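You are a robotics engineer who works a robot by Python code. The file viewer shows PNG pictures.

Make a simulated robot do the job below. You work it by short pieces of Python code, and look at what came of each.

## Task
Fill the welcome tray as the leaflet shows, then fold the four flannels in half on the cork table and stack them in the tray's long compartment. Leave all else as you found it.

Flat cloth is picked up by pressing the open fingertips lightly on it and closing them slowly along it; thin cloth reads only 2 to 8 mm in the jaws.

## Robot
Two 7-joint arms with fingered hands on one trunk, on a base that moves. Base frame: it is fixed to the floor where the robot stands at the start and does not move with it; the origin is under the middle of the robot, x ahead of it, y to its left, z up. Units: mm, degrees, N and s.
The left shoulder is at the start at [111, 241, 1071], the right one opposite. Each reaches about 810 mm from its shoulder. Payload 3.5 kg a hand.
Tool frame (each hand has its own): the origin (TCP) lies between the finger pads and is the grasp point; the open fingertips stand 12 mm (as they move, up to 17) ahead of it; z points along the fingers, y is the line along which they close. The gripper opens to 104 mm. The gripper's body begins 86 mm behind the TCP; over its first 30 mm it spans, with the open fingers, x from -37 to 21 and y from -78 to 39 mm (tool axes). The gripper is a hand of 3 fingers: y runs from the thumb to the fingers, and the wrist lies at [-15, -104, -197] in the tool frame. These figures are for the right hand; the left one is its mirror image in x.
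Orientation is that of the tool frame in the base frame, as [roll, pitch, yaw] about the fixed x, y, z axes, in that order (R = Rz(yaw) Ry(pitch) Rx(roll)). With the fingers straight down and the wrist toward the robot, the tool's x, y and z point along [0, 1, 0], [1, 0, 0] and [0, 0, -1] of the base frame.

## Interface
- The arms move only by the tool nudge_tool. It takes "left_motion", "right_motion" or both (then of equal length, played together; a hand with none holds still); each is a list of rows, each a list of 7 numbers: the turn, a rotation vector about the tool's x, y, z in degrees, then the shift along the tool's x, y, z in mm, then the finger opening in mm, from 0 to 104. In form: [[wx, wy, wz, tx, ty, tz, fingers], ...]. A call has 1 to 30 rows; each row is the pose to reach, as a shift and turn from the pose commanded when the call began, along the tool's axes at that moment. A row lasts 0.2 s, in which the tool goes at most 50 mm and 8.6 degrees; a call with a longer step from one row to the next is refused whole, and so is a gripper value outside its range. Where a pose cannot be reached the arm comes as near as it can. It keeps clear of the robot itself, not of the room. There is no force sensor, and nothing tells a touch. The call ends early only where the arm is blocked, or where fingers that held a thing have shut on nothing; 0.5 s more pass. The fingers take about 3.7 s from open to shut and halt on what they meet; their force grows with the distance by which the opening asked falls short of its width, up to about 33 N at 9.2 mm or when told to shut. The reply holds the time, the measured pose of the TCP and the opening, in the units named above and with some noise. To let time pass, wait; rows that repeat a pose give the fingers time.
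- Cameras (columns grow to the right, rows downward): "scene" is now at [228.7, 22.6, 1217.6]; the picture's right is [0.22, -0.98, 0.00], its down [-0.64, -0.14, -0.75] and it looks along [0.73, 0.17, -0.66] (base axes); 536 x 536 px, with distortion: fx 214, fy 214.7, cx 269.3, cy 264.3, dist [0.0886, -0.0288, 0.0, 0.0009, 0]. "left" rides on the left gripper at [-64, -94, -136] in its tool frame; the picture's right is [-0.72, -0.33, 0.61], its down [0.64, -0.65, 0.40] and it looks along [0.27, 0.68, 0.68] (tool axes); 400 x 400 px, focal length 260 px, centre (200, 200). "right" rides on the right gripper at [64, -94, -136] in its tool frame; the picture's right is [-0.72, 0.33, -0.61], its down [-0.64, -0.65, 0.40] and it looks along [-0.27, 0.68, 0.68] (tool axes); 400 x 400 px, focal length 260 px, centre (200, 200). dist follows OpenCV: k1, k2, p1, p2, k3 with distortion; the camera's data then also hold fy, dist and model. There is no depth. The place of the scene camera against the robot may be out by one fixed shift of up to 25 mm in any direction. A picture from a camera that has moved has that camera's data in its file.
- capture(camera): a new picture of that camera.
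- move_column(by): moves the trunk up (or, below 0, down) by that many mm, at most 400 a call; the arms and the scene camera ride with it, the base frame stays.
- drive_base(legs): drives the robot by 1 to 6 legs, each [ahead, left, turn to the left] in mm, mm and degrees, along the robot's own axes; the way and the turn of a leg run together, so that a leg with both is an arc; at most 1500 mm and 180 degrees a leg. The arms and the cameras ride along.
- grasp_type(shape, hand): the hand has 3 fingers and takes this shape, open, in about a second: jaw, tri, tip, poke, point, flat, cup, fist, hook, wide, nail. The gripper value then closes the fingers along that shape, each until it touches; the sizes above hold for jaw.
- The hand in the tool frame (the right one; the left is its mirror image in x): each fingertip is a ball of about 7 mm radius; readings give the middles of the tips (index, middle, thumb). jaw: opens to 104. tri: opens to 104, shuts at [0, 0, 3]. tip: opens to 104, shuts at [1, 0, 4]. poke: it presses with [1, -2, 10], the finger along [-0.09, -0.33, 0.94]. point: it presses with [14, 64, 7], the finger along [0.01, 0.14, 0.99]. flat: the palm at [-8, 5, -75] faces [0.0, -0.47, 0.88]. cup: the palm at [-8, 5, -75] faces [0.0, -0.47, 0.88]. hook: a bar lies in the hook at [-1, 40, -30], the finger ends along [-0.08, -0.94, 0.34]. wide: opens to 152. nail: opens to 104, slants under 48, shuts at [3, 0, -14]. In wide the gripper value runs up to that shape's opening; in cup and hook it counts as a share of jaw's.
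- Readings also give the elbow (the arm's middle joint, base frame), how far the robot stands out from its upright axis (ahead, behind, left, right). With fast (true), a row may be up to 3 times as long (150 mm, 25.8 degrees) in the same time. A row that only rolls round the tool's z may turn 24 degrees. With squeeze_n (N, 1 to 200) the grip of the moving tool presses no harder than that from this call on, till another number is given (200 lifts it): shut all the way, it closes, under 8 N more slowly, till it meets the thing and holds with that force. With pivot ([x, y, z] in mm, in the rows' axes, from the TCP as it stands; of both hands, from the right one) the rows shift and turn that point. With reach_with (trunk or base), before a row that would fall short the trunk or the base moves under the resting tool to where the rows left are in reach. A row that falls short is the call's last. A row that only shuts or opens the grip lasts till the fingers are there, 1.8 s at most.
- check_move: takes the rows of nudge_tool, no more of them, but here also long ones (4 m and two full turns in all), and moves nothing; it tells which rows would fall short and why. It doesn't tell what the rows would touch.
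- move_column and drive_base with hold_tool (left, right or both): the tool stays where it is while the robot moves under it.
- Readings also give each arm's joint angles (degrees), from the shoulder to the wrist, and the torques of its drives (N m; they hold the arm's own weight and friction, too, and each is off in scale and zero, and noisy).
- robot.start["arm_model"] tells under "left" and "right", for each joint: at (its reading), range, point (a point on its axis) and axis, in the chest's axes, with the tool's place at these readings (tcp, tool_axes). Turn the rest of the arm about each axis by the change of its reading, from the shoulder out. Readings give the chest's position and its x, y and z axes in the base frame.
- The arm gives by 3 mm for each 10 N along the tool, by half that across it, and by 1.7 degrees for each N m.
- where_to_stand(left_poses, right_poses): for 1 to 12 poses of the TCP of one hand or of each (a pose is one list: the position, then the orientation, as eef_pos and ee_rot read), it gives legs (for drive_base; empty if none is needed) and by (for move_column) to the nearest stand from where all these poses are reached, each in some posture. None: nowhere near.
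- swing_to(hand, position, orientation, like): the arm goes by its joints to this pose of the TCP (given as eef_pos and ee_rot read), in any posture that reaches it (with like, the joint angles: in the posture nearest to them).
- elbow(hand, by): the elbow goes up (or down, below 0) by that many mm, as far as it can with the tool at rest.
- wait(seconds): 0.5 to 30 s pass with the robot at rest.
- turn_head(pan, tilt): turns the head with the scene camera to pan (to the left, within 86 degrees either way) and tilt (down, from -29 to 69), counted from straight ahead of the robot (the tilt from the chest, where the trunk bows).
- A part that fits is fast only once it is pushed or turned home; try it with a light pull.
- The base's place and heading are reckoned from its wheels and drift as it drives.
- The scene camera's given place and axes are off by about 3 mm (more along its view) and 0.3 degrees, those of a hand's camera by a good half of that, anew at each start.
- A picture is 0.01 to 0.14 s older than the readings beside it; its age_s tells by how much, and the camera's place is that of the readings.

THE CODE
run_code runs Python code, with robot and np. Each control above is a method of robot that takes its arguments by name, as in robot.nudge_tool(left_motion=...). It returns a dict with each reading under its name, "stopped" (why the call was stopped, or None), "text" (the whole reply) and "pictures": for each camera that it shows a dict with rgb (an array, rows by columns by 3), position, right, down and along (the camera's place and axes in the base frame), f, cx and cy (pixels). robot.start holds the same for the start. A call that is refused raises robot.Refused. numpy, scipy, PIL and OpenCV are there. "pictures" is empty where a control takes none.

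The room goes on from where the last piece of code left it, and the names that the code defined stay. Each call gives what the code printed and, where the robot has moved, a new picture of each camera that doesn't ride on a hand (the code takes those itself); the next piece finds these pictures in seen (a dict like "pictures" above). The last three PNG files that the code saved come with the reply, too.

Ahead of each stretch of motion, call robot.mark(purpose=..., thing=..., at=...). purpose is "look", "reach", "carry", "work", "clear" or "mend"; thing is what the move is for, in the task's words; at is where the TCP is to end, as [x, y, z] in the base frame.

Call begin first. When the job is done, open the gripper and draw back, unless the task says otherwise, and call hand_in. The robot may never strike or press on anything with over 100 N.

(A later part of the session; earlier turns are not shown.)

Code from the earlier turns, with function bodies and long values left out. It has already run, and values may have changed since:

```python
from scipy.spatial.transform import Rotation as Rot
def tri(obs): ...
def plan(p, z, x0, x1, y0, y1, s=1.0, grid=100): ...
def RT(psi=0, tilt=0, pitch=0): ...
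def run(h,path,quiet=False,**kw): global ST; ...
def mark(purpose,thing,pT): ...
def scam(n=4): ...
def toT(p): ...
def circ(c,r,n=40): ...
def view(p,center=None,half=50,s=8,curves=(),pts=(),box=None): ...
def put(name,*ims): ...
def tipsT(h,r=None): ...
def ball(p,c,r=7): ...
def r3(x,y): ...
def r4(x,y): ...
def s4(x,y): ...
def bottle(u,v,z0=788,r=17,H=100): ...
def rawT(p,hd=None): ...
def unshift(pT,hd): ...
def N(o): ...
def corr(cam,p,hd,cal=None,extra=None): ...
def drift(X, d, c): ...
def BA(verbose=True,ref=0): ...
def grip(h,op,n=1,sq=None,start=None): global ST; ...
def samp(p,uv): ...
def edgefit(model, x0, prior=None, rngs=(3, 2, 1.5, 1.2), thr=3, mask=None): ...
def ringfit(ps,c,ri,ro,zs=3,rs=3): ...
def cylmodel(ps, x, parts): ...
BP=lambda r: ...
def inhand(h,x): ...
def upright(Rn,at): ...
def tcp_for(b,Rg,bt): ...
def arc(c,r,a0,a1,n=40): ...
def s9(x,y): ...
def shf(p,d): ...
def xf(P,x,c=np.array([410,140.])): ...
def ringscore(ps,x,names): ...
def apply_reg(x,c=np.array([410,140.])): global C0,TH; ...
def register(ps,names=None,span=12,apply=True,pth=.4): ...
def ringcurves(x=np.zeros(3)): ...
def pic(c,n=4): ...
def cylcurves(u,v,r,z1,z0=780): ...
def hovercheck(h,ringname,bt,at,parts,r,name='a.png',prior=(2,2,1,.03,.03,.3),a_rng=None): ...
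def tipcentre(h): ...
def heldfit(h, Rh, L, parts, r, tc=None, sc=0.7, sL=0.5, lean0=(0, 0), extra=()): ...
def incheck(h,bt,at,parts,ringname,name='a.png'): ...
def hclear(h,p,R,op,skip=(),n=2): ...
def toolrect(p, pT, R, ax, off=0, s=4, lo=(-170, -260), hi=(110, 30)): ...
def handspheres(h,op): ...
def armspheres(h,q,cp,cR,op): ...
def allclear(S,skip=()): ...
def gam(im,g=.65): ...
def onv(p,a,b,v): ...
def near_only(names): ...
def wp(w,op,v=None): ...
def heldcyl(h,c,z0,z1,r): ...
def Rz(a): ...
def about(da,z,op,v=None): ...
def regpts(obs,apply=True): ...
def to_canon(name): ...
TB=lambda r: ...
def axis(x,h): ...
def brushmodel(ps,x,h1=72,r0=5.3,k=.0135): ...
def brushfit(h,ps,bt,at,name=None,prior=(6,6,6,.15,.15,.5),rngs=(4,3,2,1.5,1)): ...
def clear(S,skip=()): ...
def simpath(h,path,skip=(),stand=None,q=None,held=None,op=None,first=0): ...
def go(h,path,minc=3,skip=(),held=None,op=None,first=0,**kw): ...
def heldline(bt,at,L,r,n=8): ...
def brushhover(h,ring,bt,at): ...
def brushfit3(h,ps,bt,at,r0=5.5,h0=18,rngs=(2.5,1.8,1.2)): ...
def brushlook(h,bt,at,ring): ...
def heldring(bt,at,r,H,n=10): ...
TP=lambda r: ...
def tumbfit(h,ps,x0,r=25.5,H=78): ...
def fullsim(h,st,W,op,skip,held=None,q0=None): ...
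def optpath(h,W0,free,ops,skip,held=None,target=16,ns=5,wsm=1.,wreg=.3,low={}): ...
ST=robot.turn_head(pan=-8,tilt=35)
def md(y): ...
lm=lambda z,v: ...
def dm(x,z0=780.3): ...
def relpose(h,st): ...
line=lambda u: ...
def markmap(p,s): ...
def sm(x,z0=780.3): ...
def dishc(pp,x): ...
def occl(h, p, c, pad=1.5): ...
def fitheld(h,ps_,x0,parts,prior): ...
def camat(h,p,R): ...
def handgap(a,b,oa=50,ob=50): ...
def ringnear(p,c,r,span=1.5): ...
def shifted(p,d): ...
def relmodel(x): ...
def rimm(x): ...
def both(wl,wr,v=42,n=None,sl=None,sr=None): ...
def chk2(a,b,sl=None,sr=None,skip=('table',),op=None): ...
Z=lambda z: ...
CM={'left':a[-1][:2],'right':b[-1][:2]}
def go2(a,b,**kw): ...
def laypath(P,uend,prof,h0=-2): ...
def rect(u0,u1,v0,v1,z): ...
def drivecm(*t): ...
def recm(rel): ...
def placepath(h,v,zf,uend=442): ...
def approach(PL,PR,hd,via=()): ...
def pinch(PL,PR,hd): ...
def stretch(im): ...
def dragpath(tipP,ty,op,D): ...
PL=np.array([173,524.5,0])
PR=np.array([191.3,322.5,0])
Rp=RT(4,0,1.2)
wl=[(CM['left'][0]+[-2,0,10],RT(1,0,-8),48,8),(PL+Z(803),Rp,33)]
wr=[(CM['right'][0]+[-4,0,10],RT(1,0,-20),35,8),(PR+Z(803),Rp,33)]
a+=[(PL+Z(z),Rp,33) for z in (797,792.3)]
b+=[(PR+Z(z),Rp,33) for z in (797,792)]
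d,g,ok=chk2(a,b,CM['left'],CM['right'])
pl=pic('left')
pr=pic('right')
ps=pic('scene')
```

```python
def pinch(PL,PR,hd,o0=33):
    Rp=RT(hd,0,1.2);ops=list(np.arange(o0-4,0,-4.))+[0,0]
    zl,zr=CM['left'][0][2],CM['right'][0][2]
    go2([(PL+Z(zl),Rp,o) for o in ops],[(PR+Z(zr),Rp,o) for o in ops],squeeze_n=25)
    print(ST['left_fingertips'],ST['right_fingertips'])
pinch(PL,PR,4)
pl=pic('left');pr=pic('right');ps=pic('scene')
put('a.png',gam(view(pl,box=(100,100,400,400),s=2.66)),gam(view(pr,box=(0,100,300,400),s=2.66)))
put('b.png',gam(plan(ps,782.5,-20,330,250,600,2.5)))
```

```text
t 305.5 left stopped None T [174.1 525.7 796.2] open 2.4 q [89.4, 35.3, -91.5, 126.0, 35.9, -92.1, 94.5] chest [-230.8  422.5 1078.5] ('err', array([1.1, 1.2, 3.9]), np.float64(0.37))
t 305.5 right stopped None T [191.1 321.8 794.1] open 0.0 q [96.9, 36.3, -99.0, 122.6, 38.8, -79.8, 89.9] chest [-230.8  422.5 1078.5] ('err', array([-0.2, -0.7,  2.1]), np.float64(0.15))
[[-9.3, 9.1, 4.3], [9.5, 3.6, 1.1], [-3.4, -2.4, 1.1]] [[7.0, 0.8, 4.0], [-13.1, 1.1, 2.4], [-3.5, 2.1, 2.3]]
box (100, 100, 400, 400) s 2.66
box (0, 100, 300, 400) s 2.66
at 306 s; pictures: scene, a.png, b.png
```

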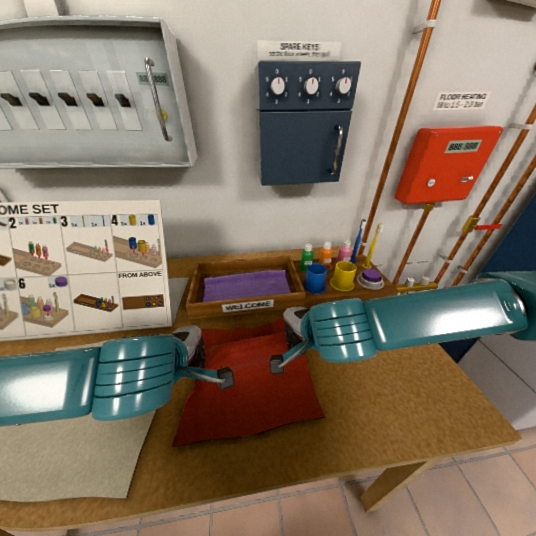

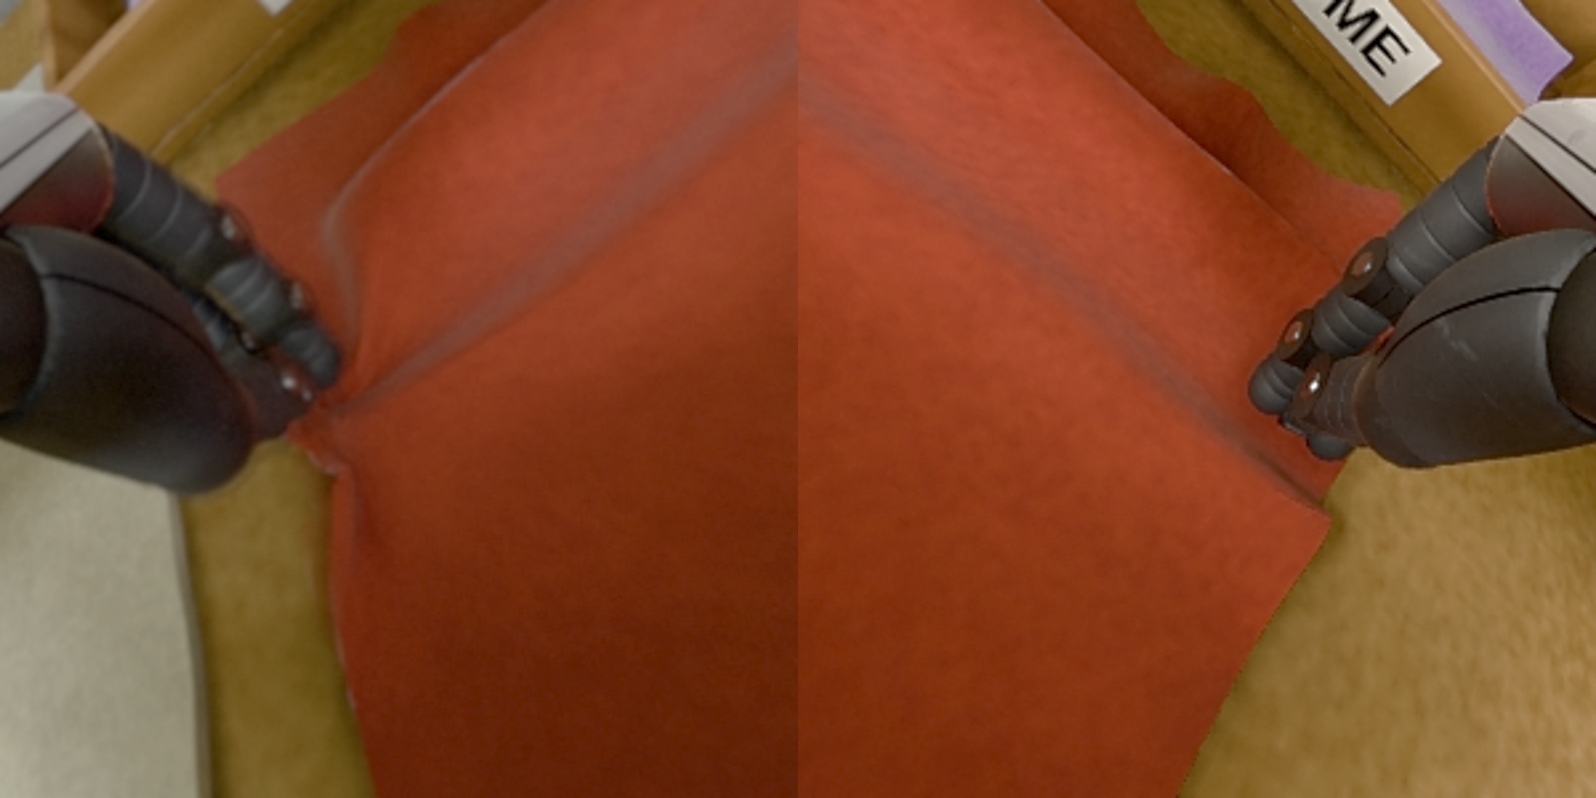

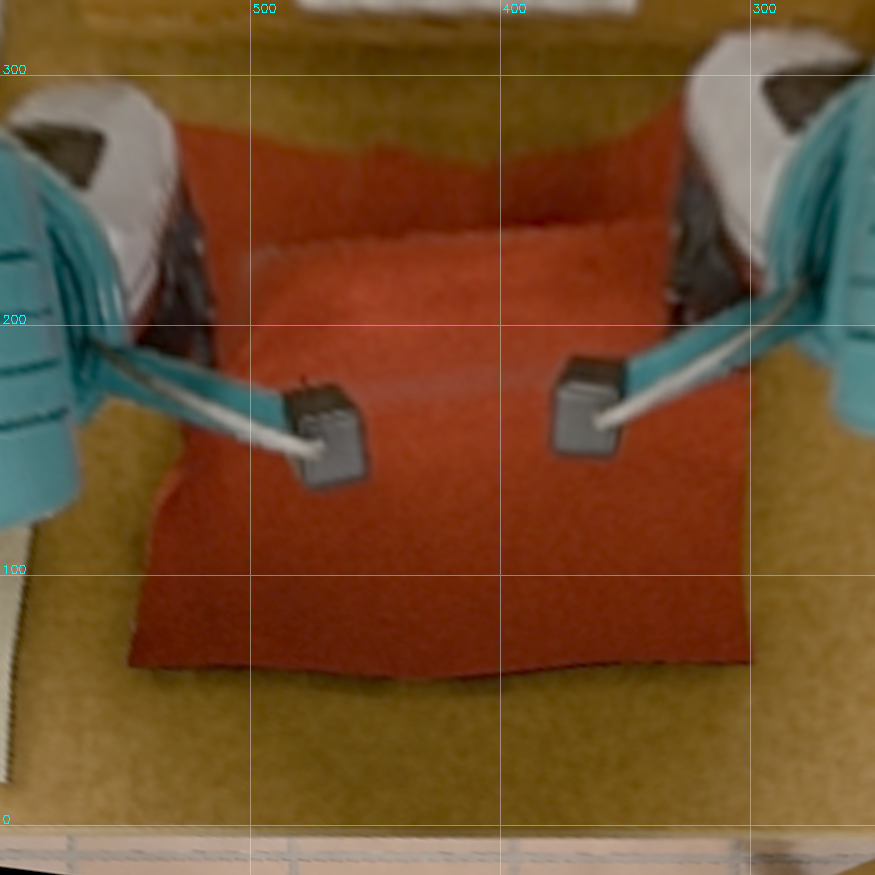

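```python
def tipsgap(h):
    t=np.array(ST[h+'_fingertips']);return np.linalg.norm(t[:2]-t[2],axis=1).round(1)
def at_tip(P,pt,op,hd=0):
    R=RT(hd,0,pt);return (np.array(P,float)-R@[0,op/2+7,4],R,op)
def dragback(h,v,u0,u1):
    p,R=CM[h]
    return [(p+[0,0,8],R,14,8),(p+[-10,0,24],RT(2,0,-4),16,14),at_tip([u0+12,v,810],-15,16)+(30,),at_tip([u0,v,797],-16,16)+(10,)]
a,b=both(dragback('left',522,112,72),dragback('right',326,116,74),sl=CM['left'],sr=CM['right'])
a+=[at_tip([112-du,522,z],-16,16) for du,z in ((0,791),(0,788.6),(7,788.6),(17,788.6),(28,788.6),(37,788.6),(41,788.6))]
b+=[at_tip([116-du,326,z],-16,16) for du,z in ((0,791),(0,788.6),(7,788.6),(17,788.6),(28,788.6),(38,788.6),(42,788.6))]
d,g,ok=chk2(a,b,CM['left'],CM['right']);assert ok
go2(a,b)
pl=pic('left');pr=pic('right');ps=pic('scene')
put('a.png',gam(view(pl,box=(0,0,400,400),s=2)),gam(view(pr,box=(0,0,400,400),s=2)))
put('b.png',gam(plan(ps,782.5,-20,330,250,600,2.5)))
```

```text
sim left rows 15 ikerr 0.2 margin 6 q [ 104.   34. -103.  138.   59.  -87.  107.] [('wfront', 93, (1, 4)), ('wleft', 95, (1, 13)), ('tfloor', 101, (0, 4)), ('leaflet', 113, (0, 13))]
 sim right rows 15 ikerr 0.2 margin 7 q [ 104.   34. -103.  137.   59.  -87.  106.] [('wfront', 75, (1, 13)), ('tfloor', 84, (0, 13)), ('wright', 85, (1, 13)), ('trayblock', 93, (0, 13))]
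 gap 26 every row is in reach
t 309.6 left stopped None T [ 59.1 524.  799. ] open 15.3 q [87.8, 35.9, -87.7, 138.1, 54.2, -99.1, 98.7] chest [-230.9  422.5 1079.6] ('err', array([1.4, 2. , 2.4]), np.float64(0.43))
t 309.6 right stopped None T [ 60.9 325.3 798.6] open 16.8 q [95.6, 35.0, -95.2, 137.0, 57.0, -92.7, 101.9] chest [-230.9  422.5 1079.6] ('err', array([ 0.2, -0.7,  2. ]), np.float64(0.34))
box (0, 0, 400, 400) s 2
box (0, 0, 400, 400) s 2
at 310 s; pictures: scene, a.png, b.png
```

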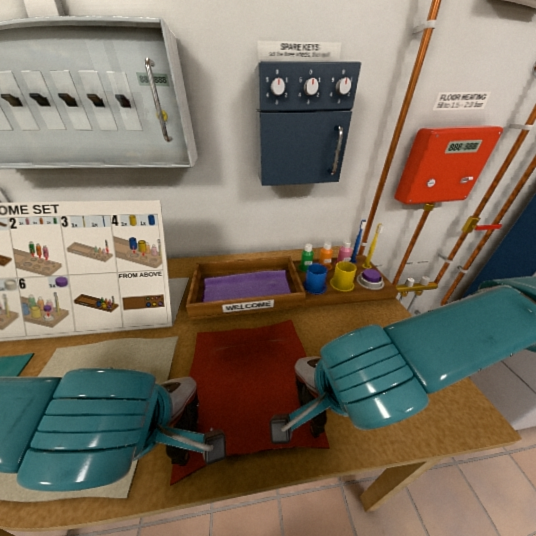

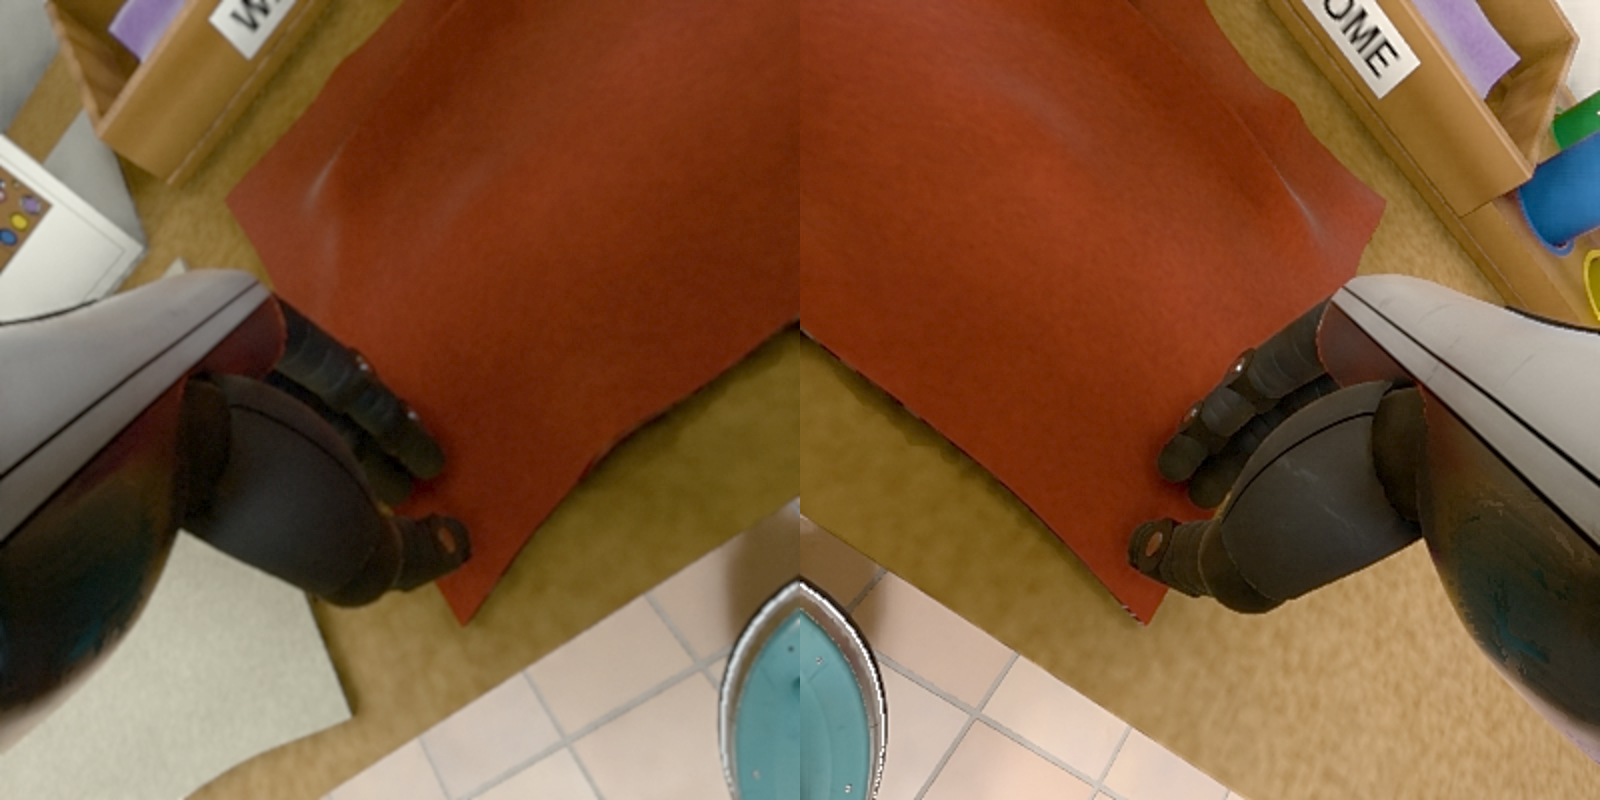

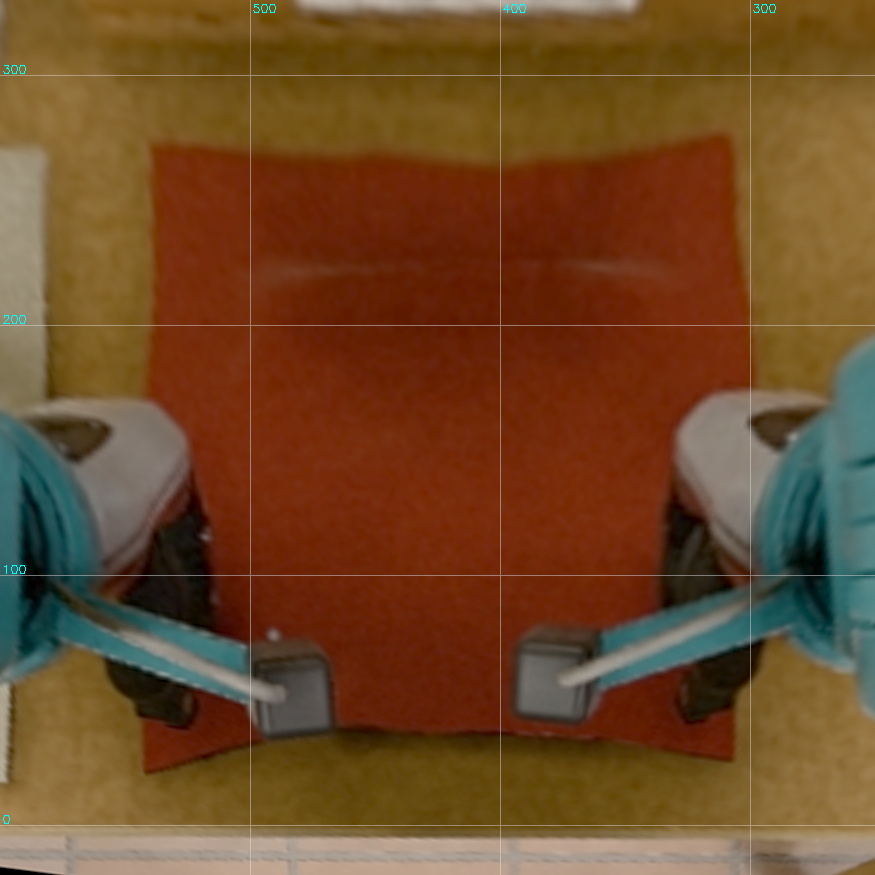

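```python
put('a.png',gam(plan(pl,782.5,-10,300,400,580,2.8)),gam(plan(pr,782.5,-10,300,270,450,2.8)))
```

```text
at 310 s; pictures: a.png
```

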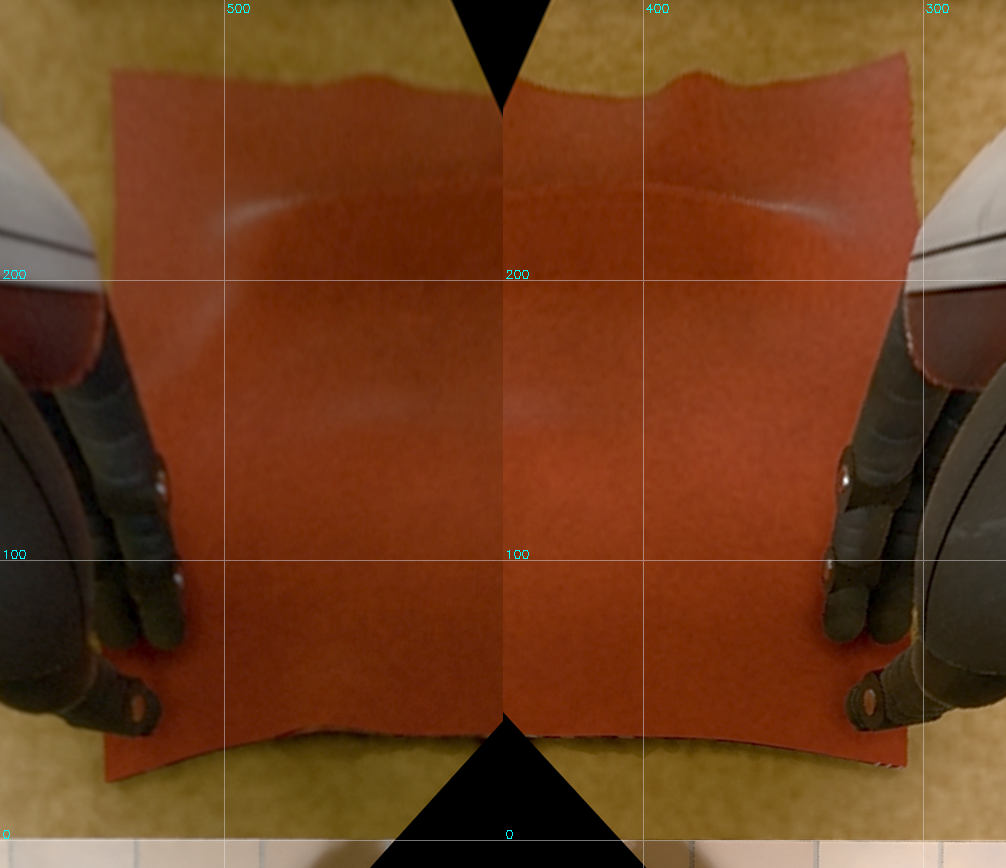

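```python
PL=np.array([151,515,0]);PR=np.array([153.5,326,0]);RpL=RT(-1,0,1.2);RpR=RT(3,0,1.5)
wl=[(CM['left'][0]+[2,0,12],RT(0,0,-14),26,8),(PL+[-20,0,818],RT(-1,0,-3),56,18),(PL+Z(803),RpL,62,14)]
wr=[(CM['right'][0]+[2,0,12],RT(0,0,-14),26,8),(PR+[-20,0,818],RT(3,0,-3),56,18),(PR+Z(803),RpR,62,14)]
a,b=both(wl,wr,sl=CM['left'],sr=CM['right'])
a+=[(PL+Z(z),RpL,62) for z in (797,792.9)];b+=[(PR+Z(z),RpR,62) for z in (797,792.9)]
d,g,ok=chk2(a,b,CM['left'],CM['right']);assert ok
go2(a,b)
print(ST['left_fingertips'],ST['right_fingertips'])
```

```text
sim left rows 11 ikerr 0.3 margin 4 q [  98.   34. -103.  130.   37.  -87.  101.] [('wfront', 102, (9, 13)), ('wleft', 105, (9, 13)), ('tfloor', 107, (10, 12)), ('leaflet', 121, (10, 12))]
 sim right rows 11 ikerr 0.2 margin 5 q [  97.   36. -101.  130.   36.  -86.   97.] [('wfront', 99, (9, 13)), ('tfloor', 104, (10, 12)), ('wright', 109, (9, 13)), ('trayblock', 115, (10, 13))]
 gap 25 every row is in reach
t 312.3 left stopped None T [150.9 516.2 795. ] open 60.8 q [88.8, 35.2, -92.5, 130.0, 34.9, -92.2, 93.4] chest [-231.1  422.4 1079.4] ('err', array([-0.1,  1.2,  2.1]), np.float64(0.46))
t 312.3 right stopped None T [152.8 325.1 795.2] open 61.6 q [96.6, 35.9, -100.7, 130.2, 36.8, -85.7, 96.7] chest [-231.1  422.4 1079.4] ('err', array([-0.7, -0.9,  2.3]), np.float64(0.33))
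[[-6.9, 36.9, 4.3], [11.5, 38.7, 4.1], [-0.1, -39.2, 2.9]] [[5.9, 37.8, 4.5], [-11.4, 37.3, 4.2], [0.9, -37.8, 3.3]]
at 312 s; pictures: scene
```

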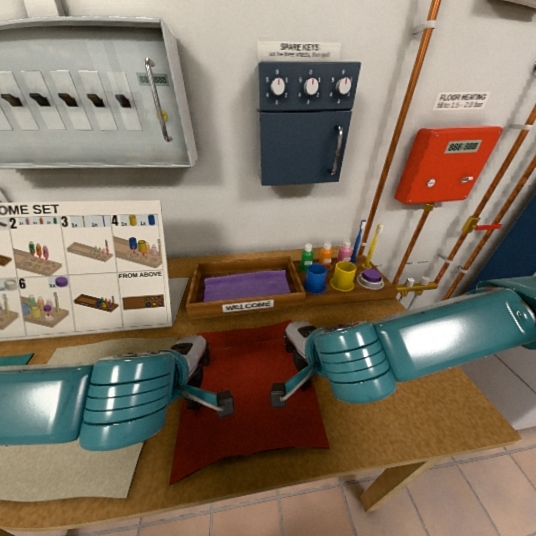

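```python
def closeto(ops,dz=None):
    (pL,RL_),(pR,RR_)=CM['left'],CM['right'];dz=np.zeros(len(ops)) if dz is None else dz
    go2([(pL+Z(d),RL_,o) for o,d in zip(ops,dz)],[(pR+Z(d),RR_,o) for o,d in zip(ops,dz)],squeeze_n=25)
    print(ST['left_fingertips'],ST['right_fingertips'],tipsgap('left'),tipsgap('right'))
def look(v0=250):
    global pl,pr,ps
    pl=pic('left');pr=pic('right');ps=pic('scene')
    put('a.png',gam(view(pl,box=(100,100,400,400),s=2.66)),gam(view(pr,box=(0,100,300,400),s=2.66)))
    put('b.png',gam(plan(ps,782.5,-20,330,v0,v0+350,2.5)))
closeto(list(np.arange(58,29,-4.)))
look()
```

```text
t 317.0 left stopped None T [150.6 516.4 794.9] open 30.8 q [88.8, 35.2, -92.5, 130.0, 34.9, -92.2, 93.4] chest [-231.1  422.4 1079.3] ('err', array([-0.4,  1.4,  2. ]), np.float64(0.46))
t 317.0 right stopped None T [152.5 325.1 794.4] open 19.6 q [96.6, 35.9, -100.8, 130.2, 36.7, -85.7, 96.8] chest [-231.1  422.4 1079.3] ('err', array([-1. , -0.9,  1.5]), np.float64(0.33))
[[-5.7, 23.4, 3.8], [11.4, 21.6, 4.1], [-1.0, -22.9, 2.6]] [[5.0, 15.0, 2.9], [-10.7, 16.6, 3.3], [0.6, -9.1, 0.5]] [46.6 46.2] [24.6 28.2]
box (100, 100, 400, 400) s 2.66
box (0, 100, 300, 400) s 2.66
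at 317 s; pictures: scene, a.png, b.png
```

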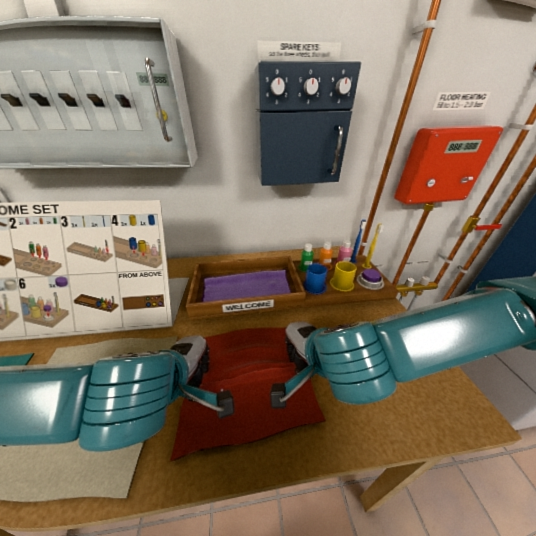

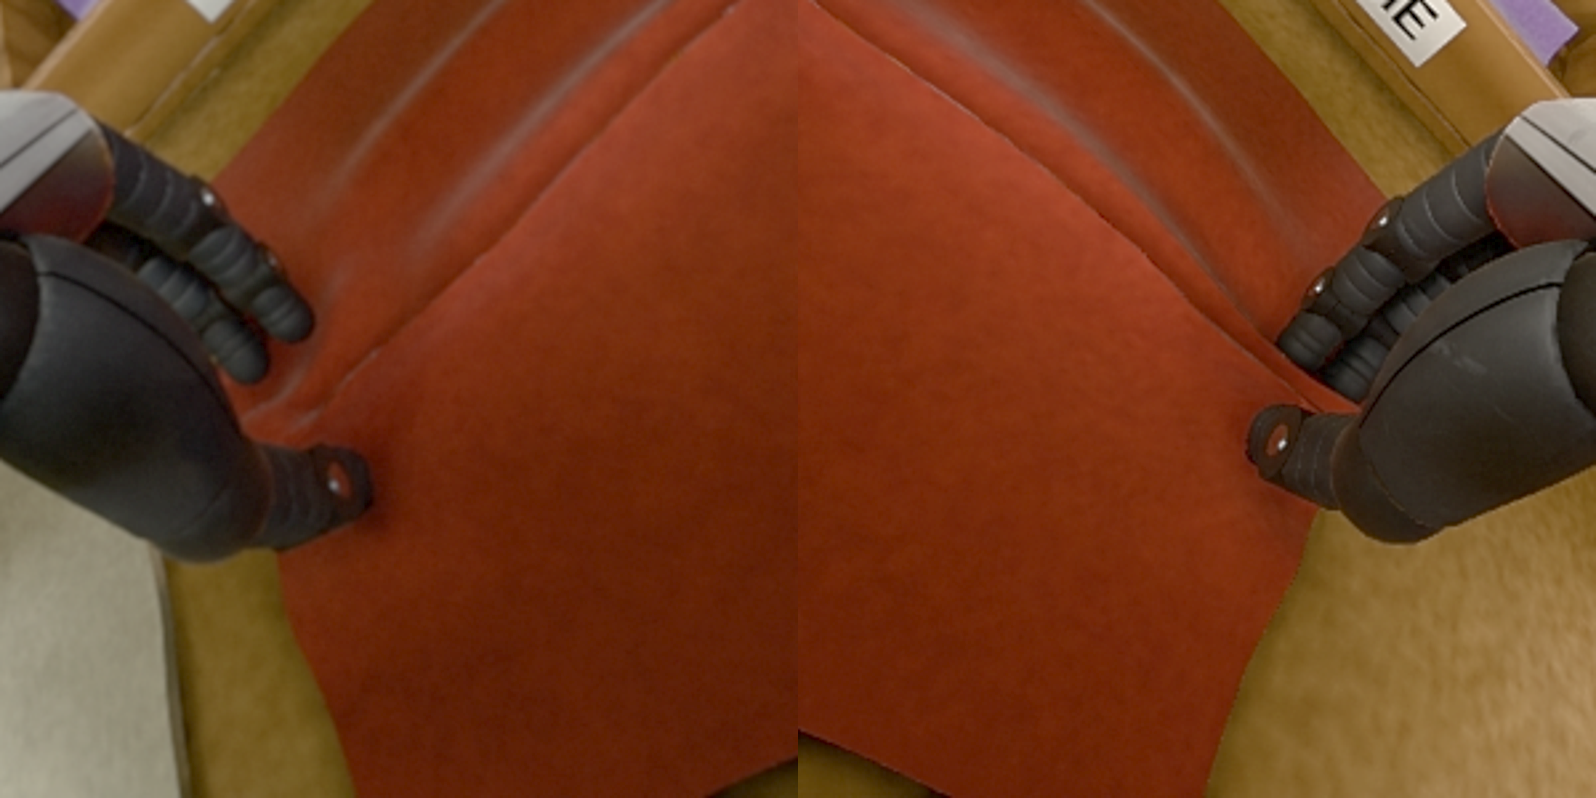

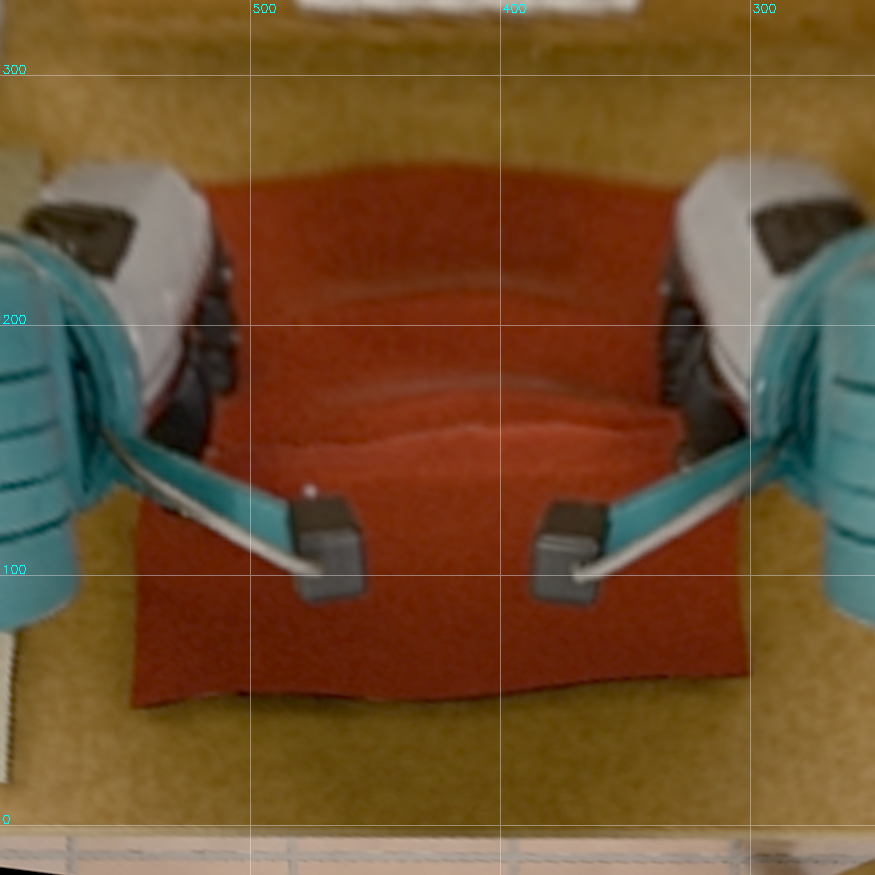

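```python
closeto([25,20,15,10,0,0])
look()
```

```text
t 319.5 left stopped None T [151.1 516.1 795.2] open 9.2 q [88.8, 35.3, -92.5, 130.1, 34.8, -92.2, 93.4] chest [-231.   422.3 1079.3] ('err', array([0.1, 1.1, 2.3]), np.float64(0.37))
t 319.5 right stopped None T [152.6 324.8 794.3] open 11.5 q [96.6, 35.9, -100.8, 130.2, 36.7, -85.7, 96.8] chest [-231.   422.3 1079.3] ('err', array([-0.9, -1.2,  1.4]), np.float64(0.33))
[[-4.7, 12.3, 3.3], [10.7, 11.8, 4.7], [-0.7, -5.1, 0.7]] [[7.6, 11.9, 2.9], [-9.9, 11.7, 1.9], [2.3, -7.6, 0.8]] [18.  20.8] [20.3 22.9]
box (100, 100, 400, 400) s 2.66
box (0, 100, 300, 400) s 2.66
at 320 s; pictures: scene, a.png, b.png
```

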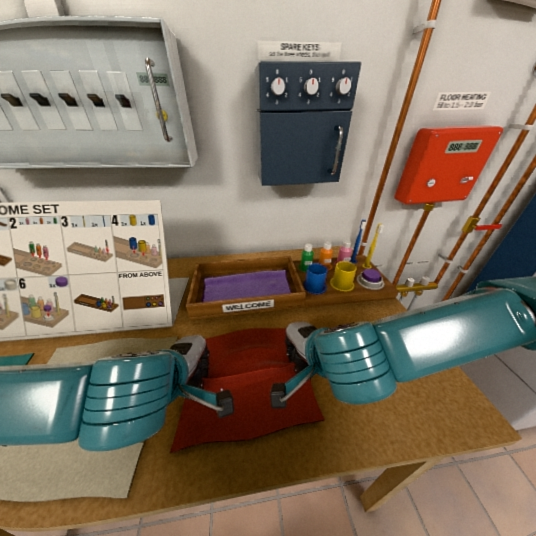

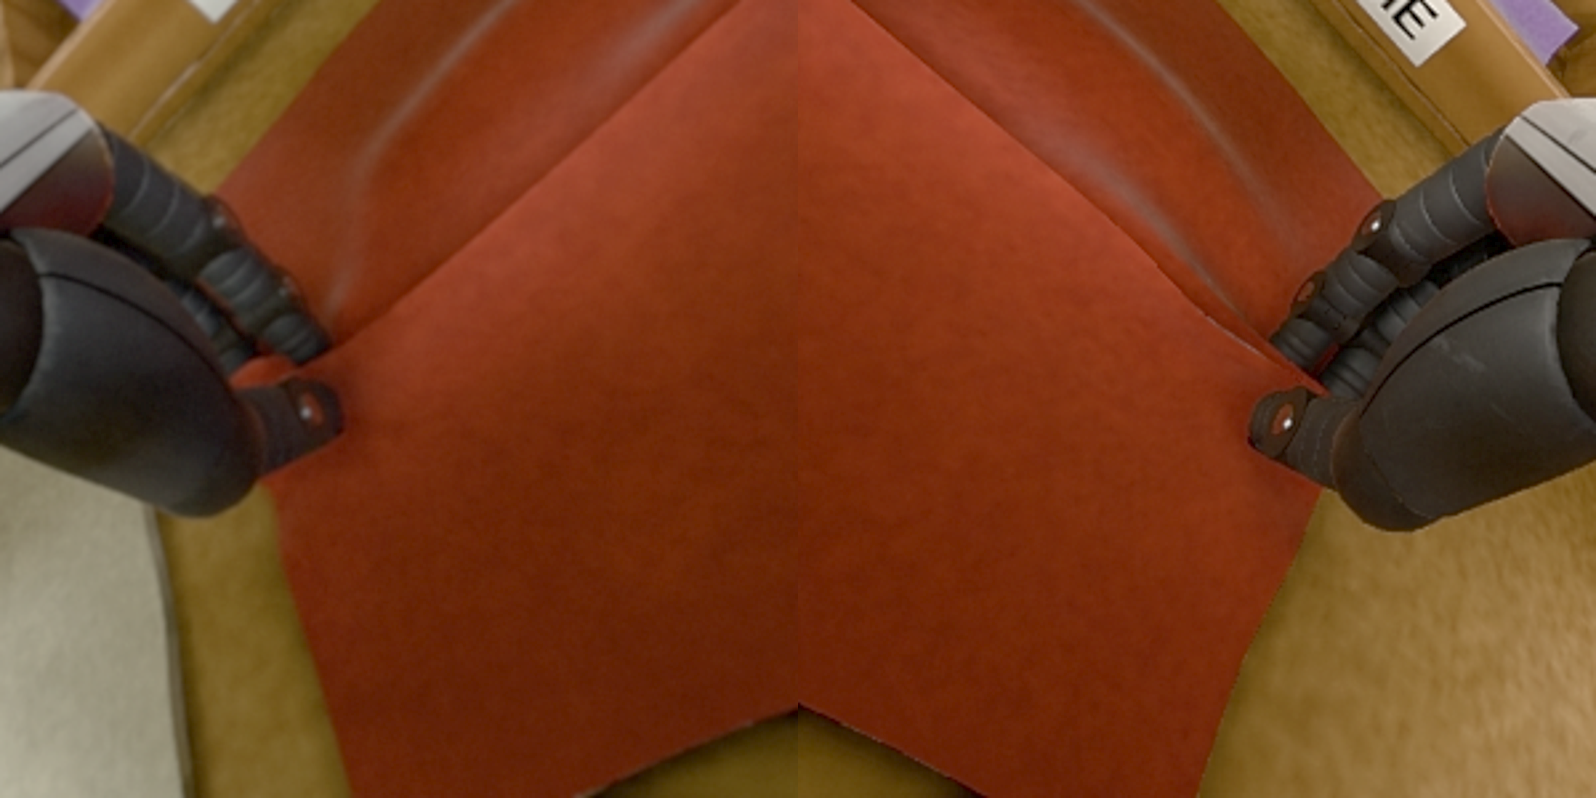

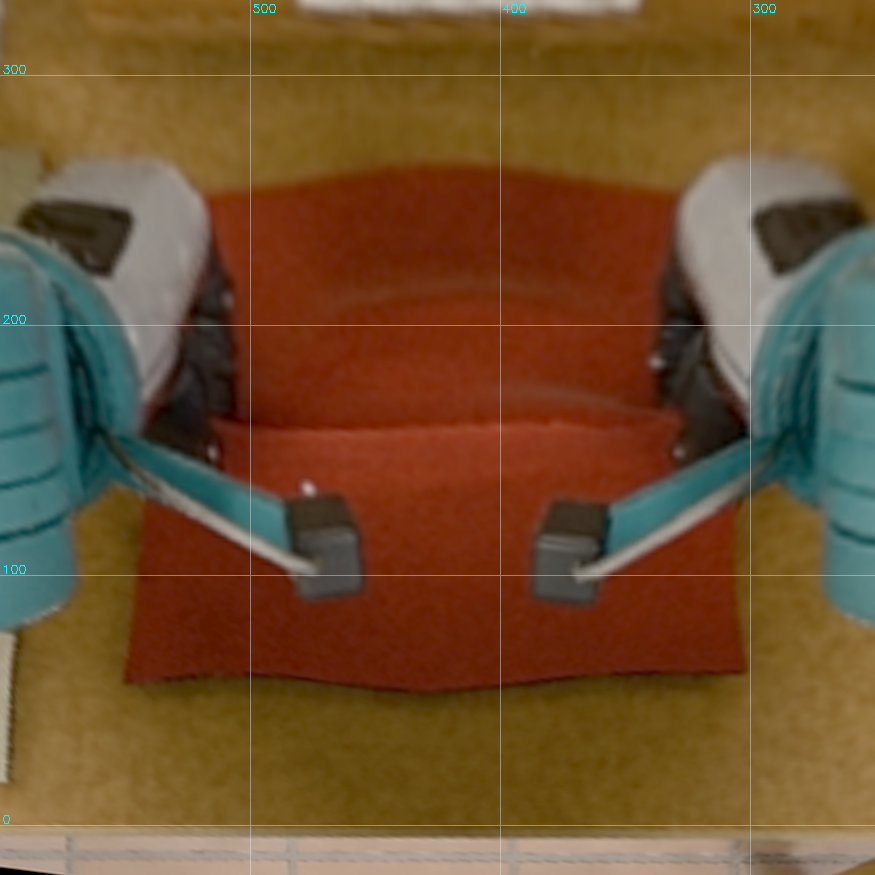

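```python
mark('work','red flannel',[268,318,800])
def lift(zs=(798,806,822,846,874,898,912,916)):
    (pL,RL_),(pR,RR_)=CM['left'],CM['right']
    a=[(np.r_[pL[:2],z],RL_,0) for z in zs];b=[(np.r_[pR[:2],z],RR_,0) for z in zs]
    assert chk2(a,b,CM['left'],CM['right'])[2]
    go2(a,b);print(tipsgap('left'),tipsgap('right'))
lift()
pl=pic('left');pr=pic('right');ps=pic('scene')
put('a.png',gam(view(pl,box=(0,0,400,400),s=2)),gam(view(pr,box=(0,0,400,400),s=2)))
put('b.png',gam(view(ps,box=(130,270,390,480),s=4)))
```

```text
sim left rows 8 ikerr 0.1 margin 11 q [120.  35. -97. 132.  62. -88.  99.] [('wfront', 119, (0, 13)), ('wleft', 122, (0, 13)), ('tfloor', 125, (0, 13)), ('leaflet', 138, (0, 13))]
 sim right rows 8 ikerr 0.1 margin 11 q [118.  36. -96. 132.  61. -87.  95.] [('wfront', 116, (0, 13)), ('tfloor', 122, (0, 13)), ('wright', 124, (0, 13)), ('trayblock', 131, (0, 13))]
 gap 26 every row is in reach
t 321.9 left stopped None T [151.7 516.6 917. ] open 5.5 q [102.3, 34.4, -78.9, 132.0, 56.9, -101.0, 89.9] chest [-230.7  422.5 1079. ] ('err', array([0.7, 1.6, 1. ]), np.float64(0.49))
t 321.9 right stopped None T [153.5 325.2 917. ] open 7.2 q [109.8, 36.7, -86.8, 132.3, 59.2, -93.0, 91.0] chest [-230.7  422.5 1079. ] ('err', array([-0. , -0.8,  1. ]), np.float64(0.33))
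[19.1 21.7] [18.2 20.8]
box (0, 0, 400, 400) s 2
box (0, 0, 400, 400) s 2
box (130, 270, 390, 480) s 4
at 324 s; pictures: scene, a.png, b.png
```

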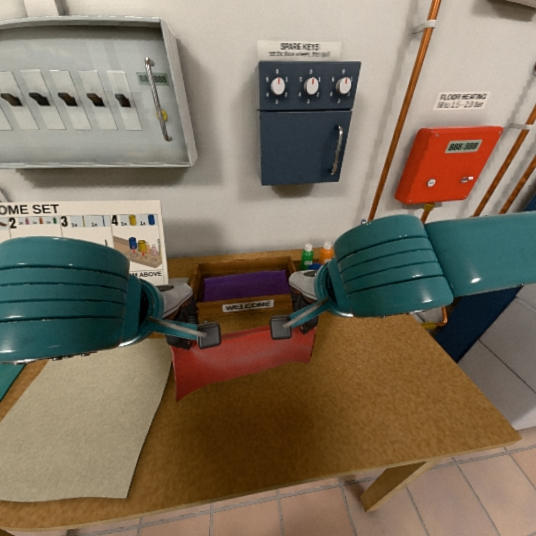

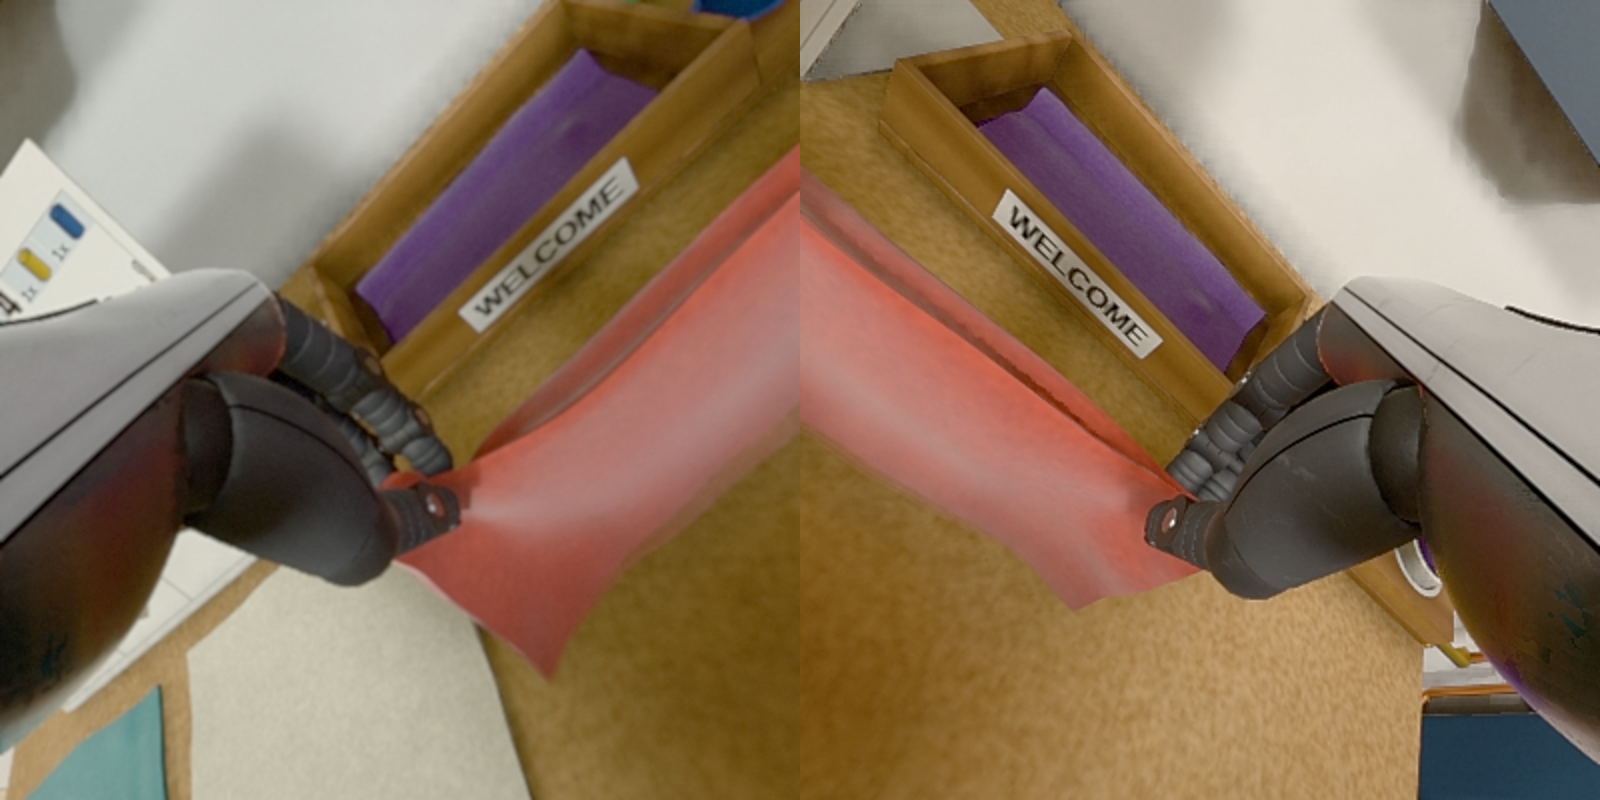

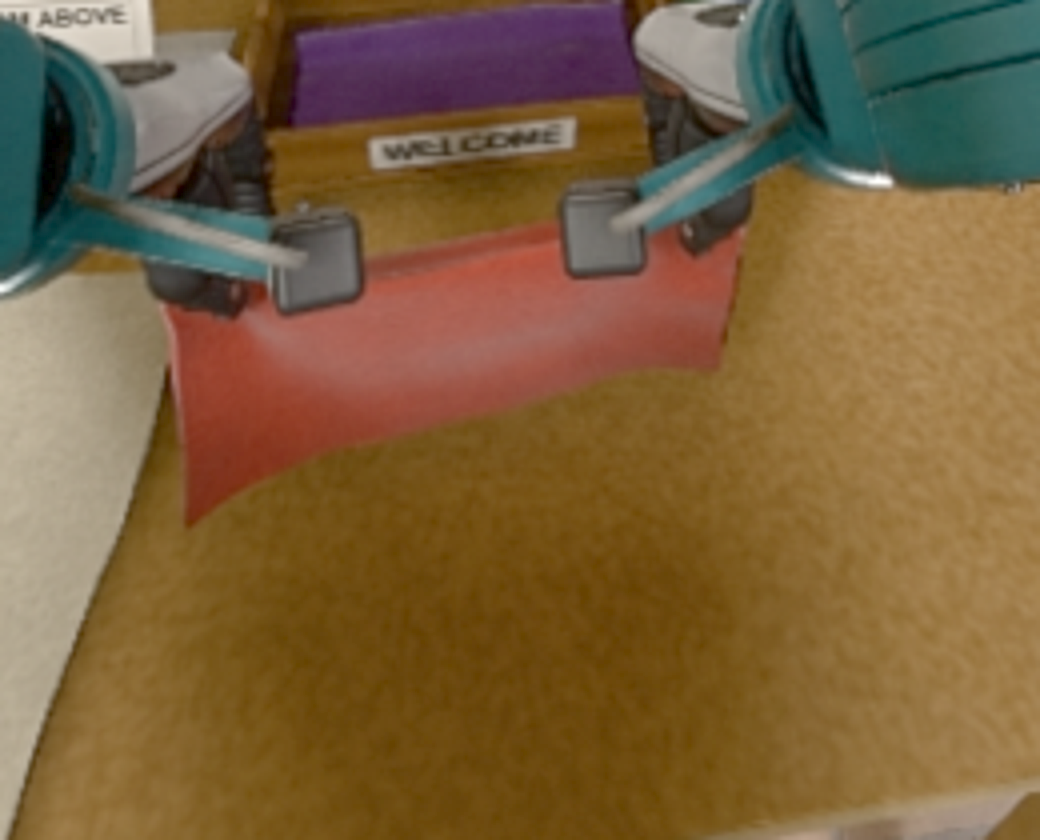

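```python
print(tri([(ps,189/4+130,528/4+270),(pl,552/2,682/2)]),tri([(ps,722/4+130,370/4+270),(pr,273/2,612/2)]))
def lay(h,uend,v,prof):
    p,R=CM[h];h0=Rot.from_matrix(R@RT().T).as_euler('zyx',degrees=True)[0];L=prof[-1][0]
    return [(np.array([p[0]+du+(uend-p[0]-L)*max(0,du/L),p[1]+(v-p[1])*(i+1)/len(prof),z]),RT(h0*(1-.6*(i+1)/len(prof)),0,pt),0) for i,(du,z,pt) in enumerate(prof)]
prof=[(-6,908,1.2),(-8,896,1.2),(12,890,1.2),(40,871,3),(66,847,6),(90,823,10),(108,807,13),(115,801,14)]
a=lay('left',267,CM['left'][0][1]-4,prof);b=lay('right',267,CM['right'][0][1]-7,prof)
d,g,ok=chk2(a,b,CM['left'],CM['right'],op=8);assert ok and d>3
go2(a,b);print(tipsgap('left'),tipsgap('right'))
pl=pic('left');pr=pic('right');ps=pic('scene')
put('a.png',gam(view(pl,box=(0,0,400,400),s=2)),gam(view(pr,box=(0,0,400,400),s=2)))
put('b.png',gam(plan(ps,785,80,330,250,600,2.5)))
```

```text
(array([108.2, 541.9, 821.6]), [0.0, 0.0]) (array([146.7, 301.1, 807.6]), [0.3, 0.3])
 sim left rows 8 ikerr 0.2 margin 10 q [ 94.  31. -99. 112.  24. -78.  93.] [('wfront', 11, (7, 13)), ('wleft', 27, (7, 13)), ('tfloor', 27, (7, 10)), ('plate', 69, (7, 9))]
 sim right rows 8 ikerr 0.2 margin 10 q [ 93.  34. -98. 113.  24. -76.  91.] [('wfront', 11, (7, 13)), ('tfloor', 27, (7, 10)), ('wright', 32, (7, 13)), ('trayblock', 44, (7, 12))]
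 gap 26 every row is in reach
t 326.5 left stopped None T [266.6 510.7 801.9] open 2.4 q [89.8, 31.9, -93.4, 112.3, 23.0, -79.5, 88.4] chest [-230.9  422.4 1078.6] ('err', array([-0.4, -0.3,  0.9]), np.float64(0.54))
t 326.5 right stopped None T [265.9 318.8 802.2] open 7.2 q [95.6, 34.0, -100.0, 113.5, 25.3, -75.6, 91.8] chest [-230.9  422.4 1078.6] ('err', array([-1.1, -0.2,  1.2]), np.float64(0.55))
[15.7 15.9] [19.4 21.2]
box (0, 0, 400, 400) s 2
box (0, 0, 400, 400) s 2
at 327 s; pictures: scene, a.png, b.png
```

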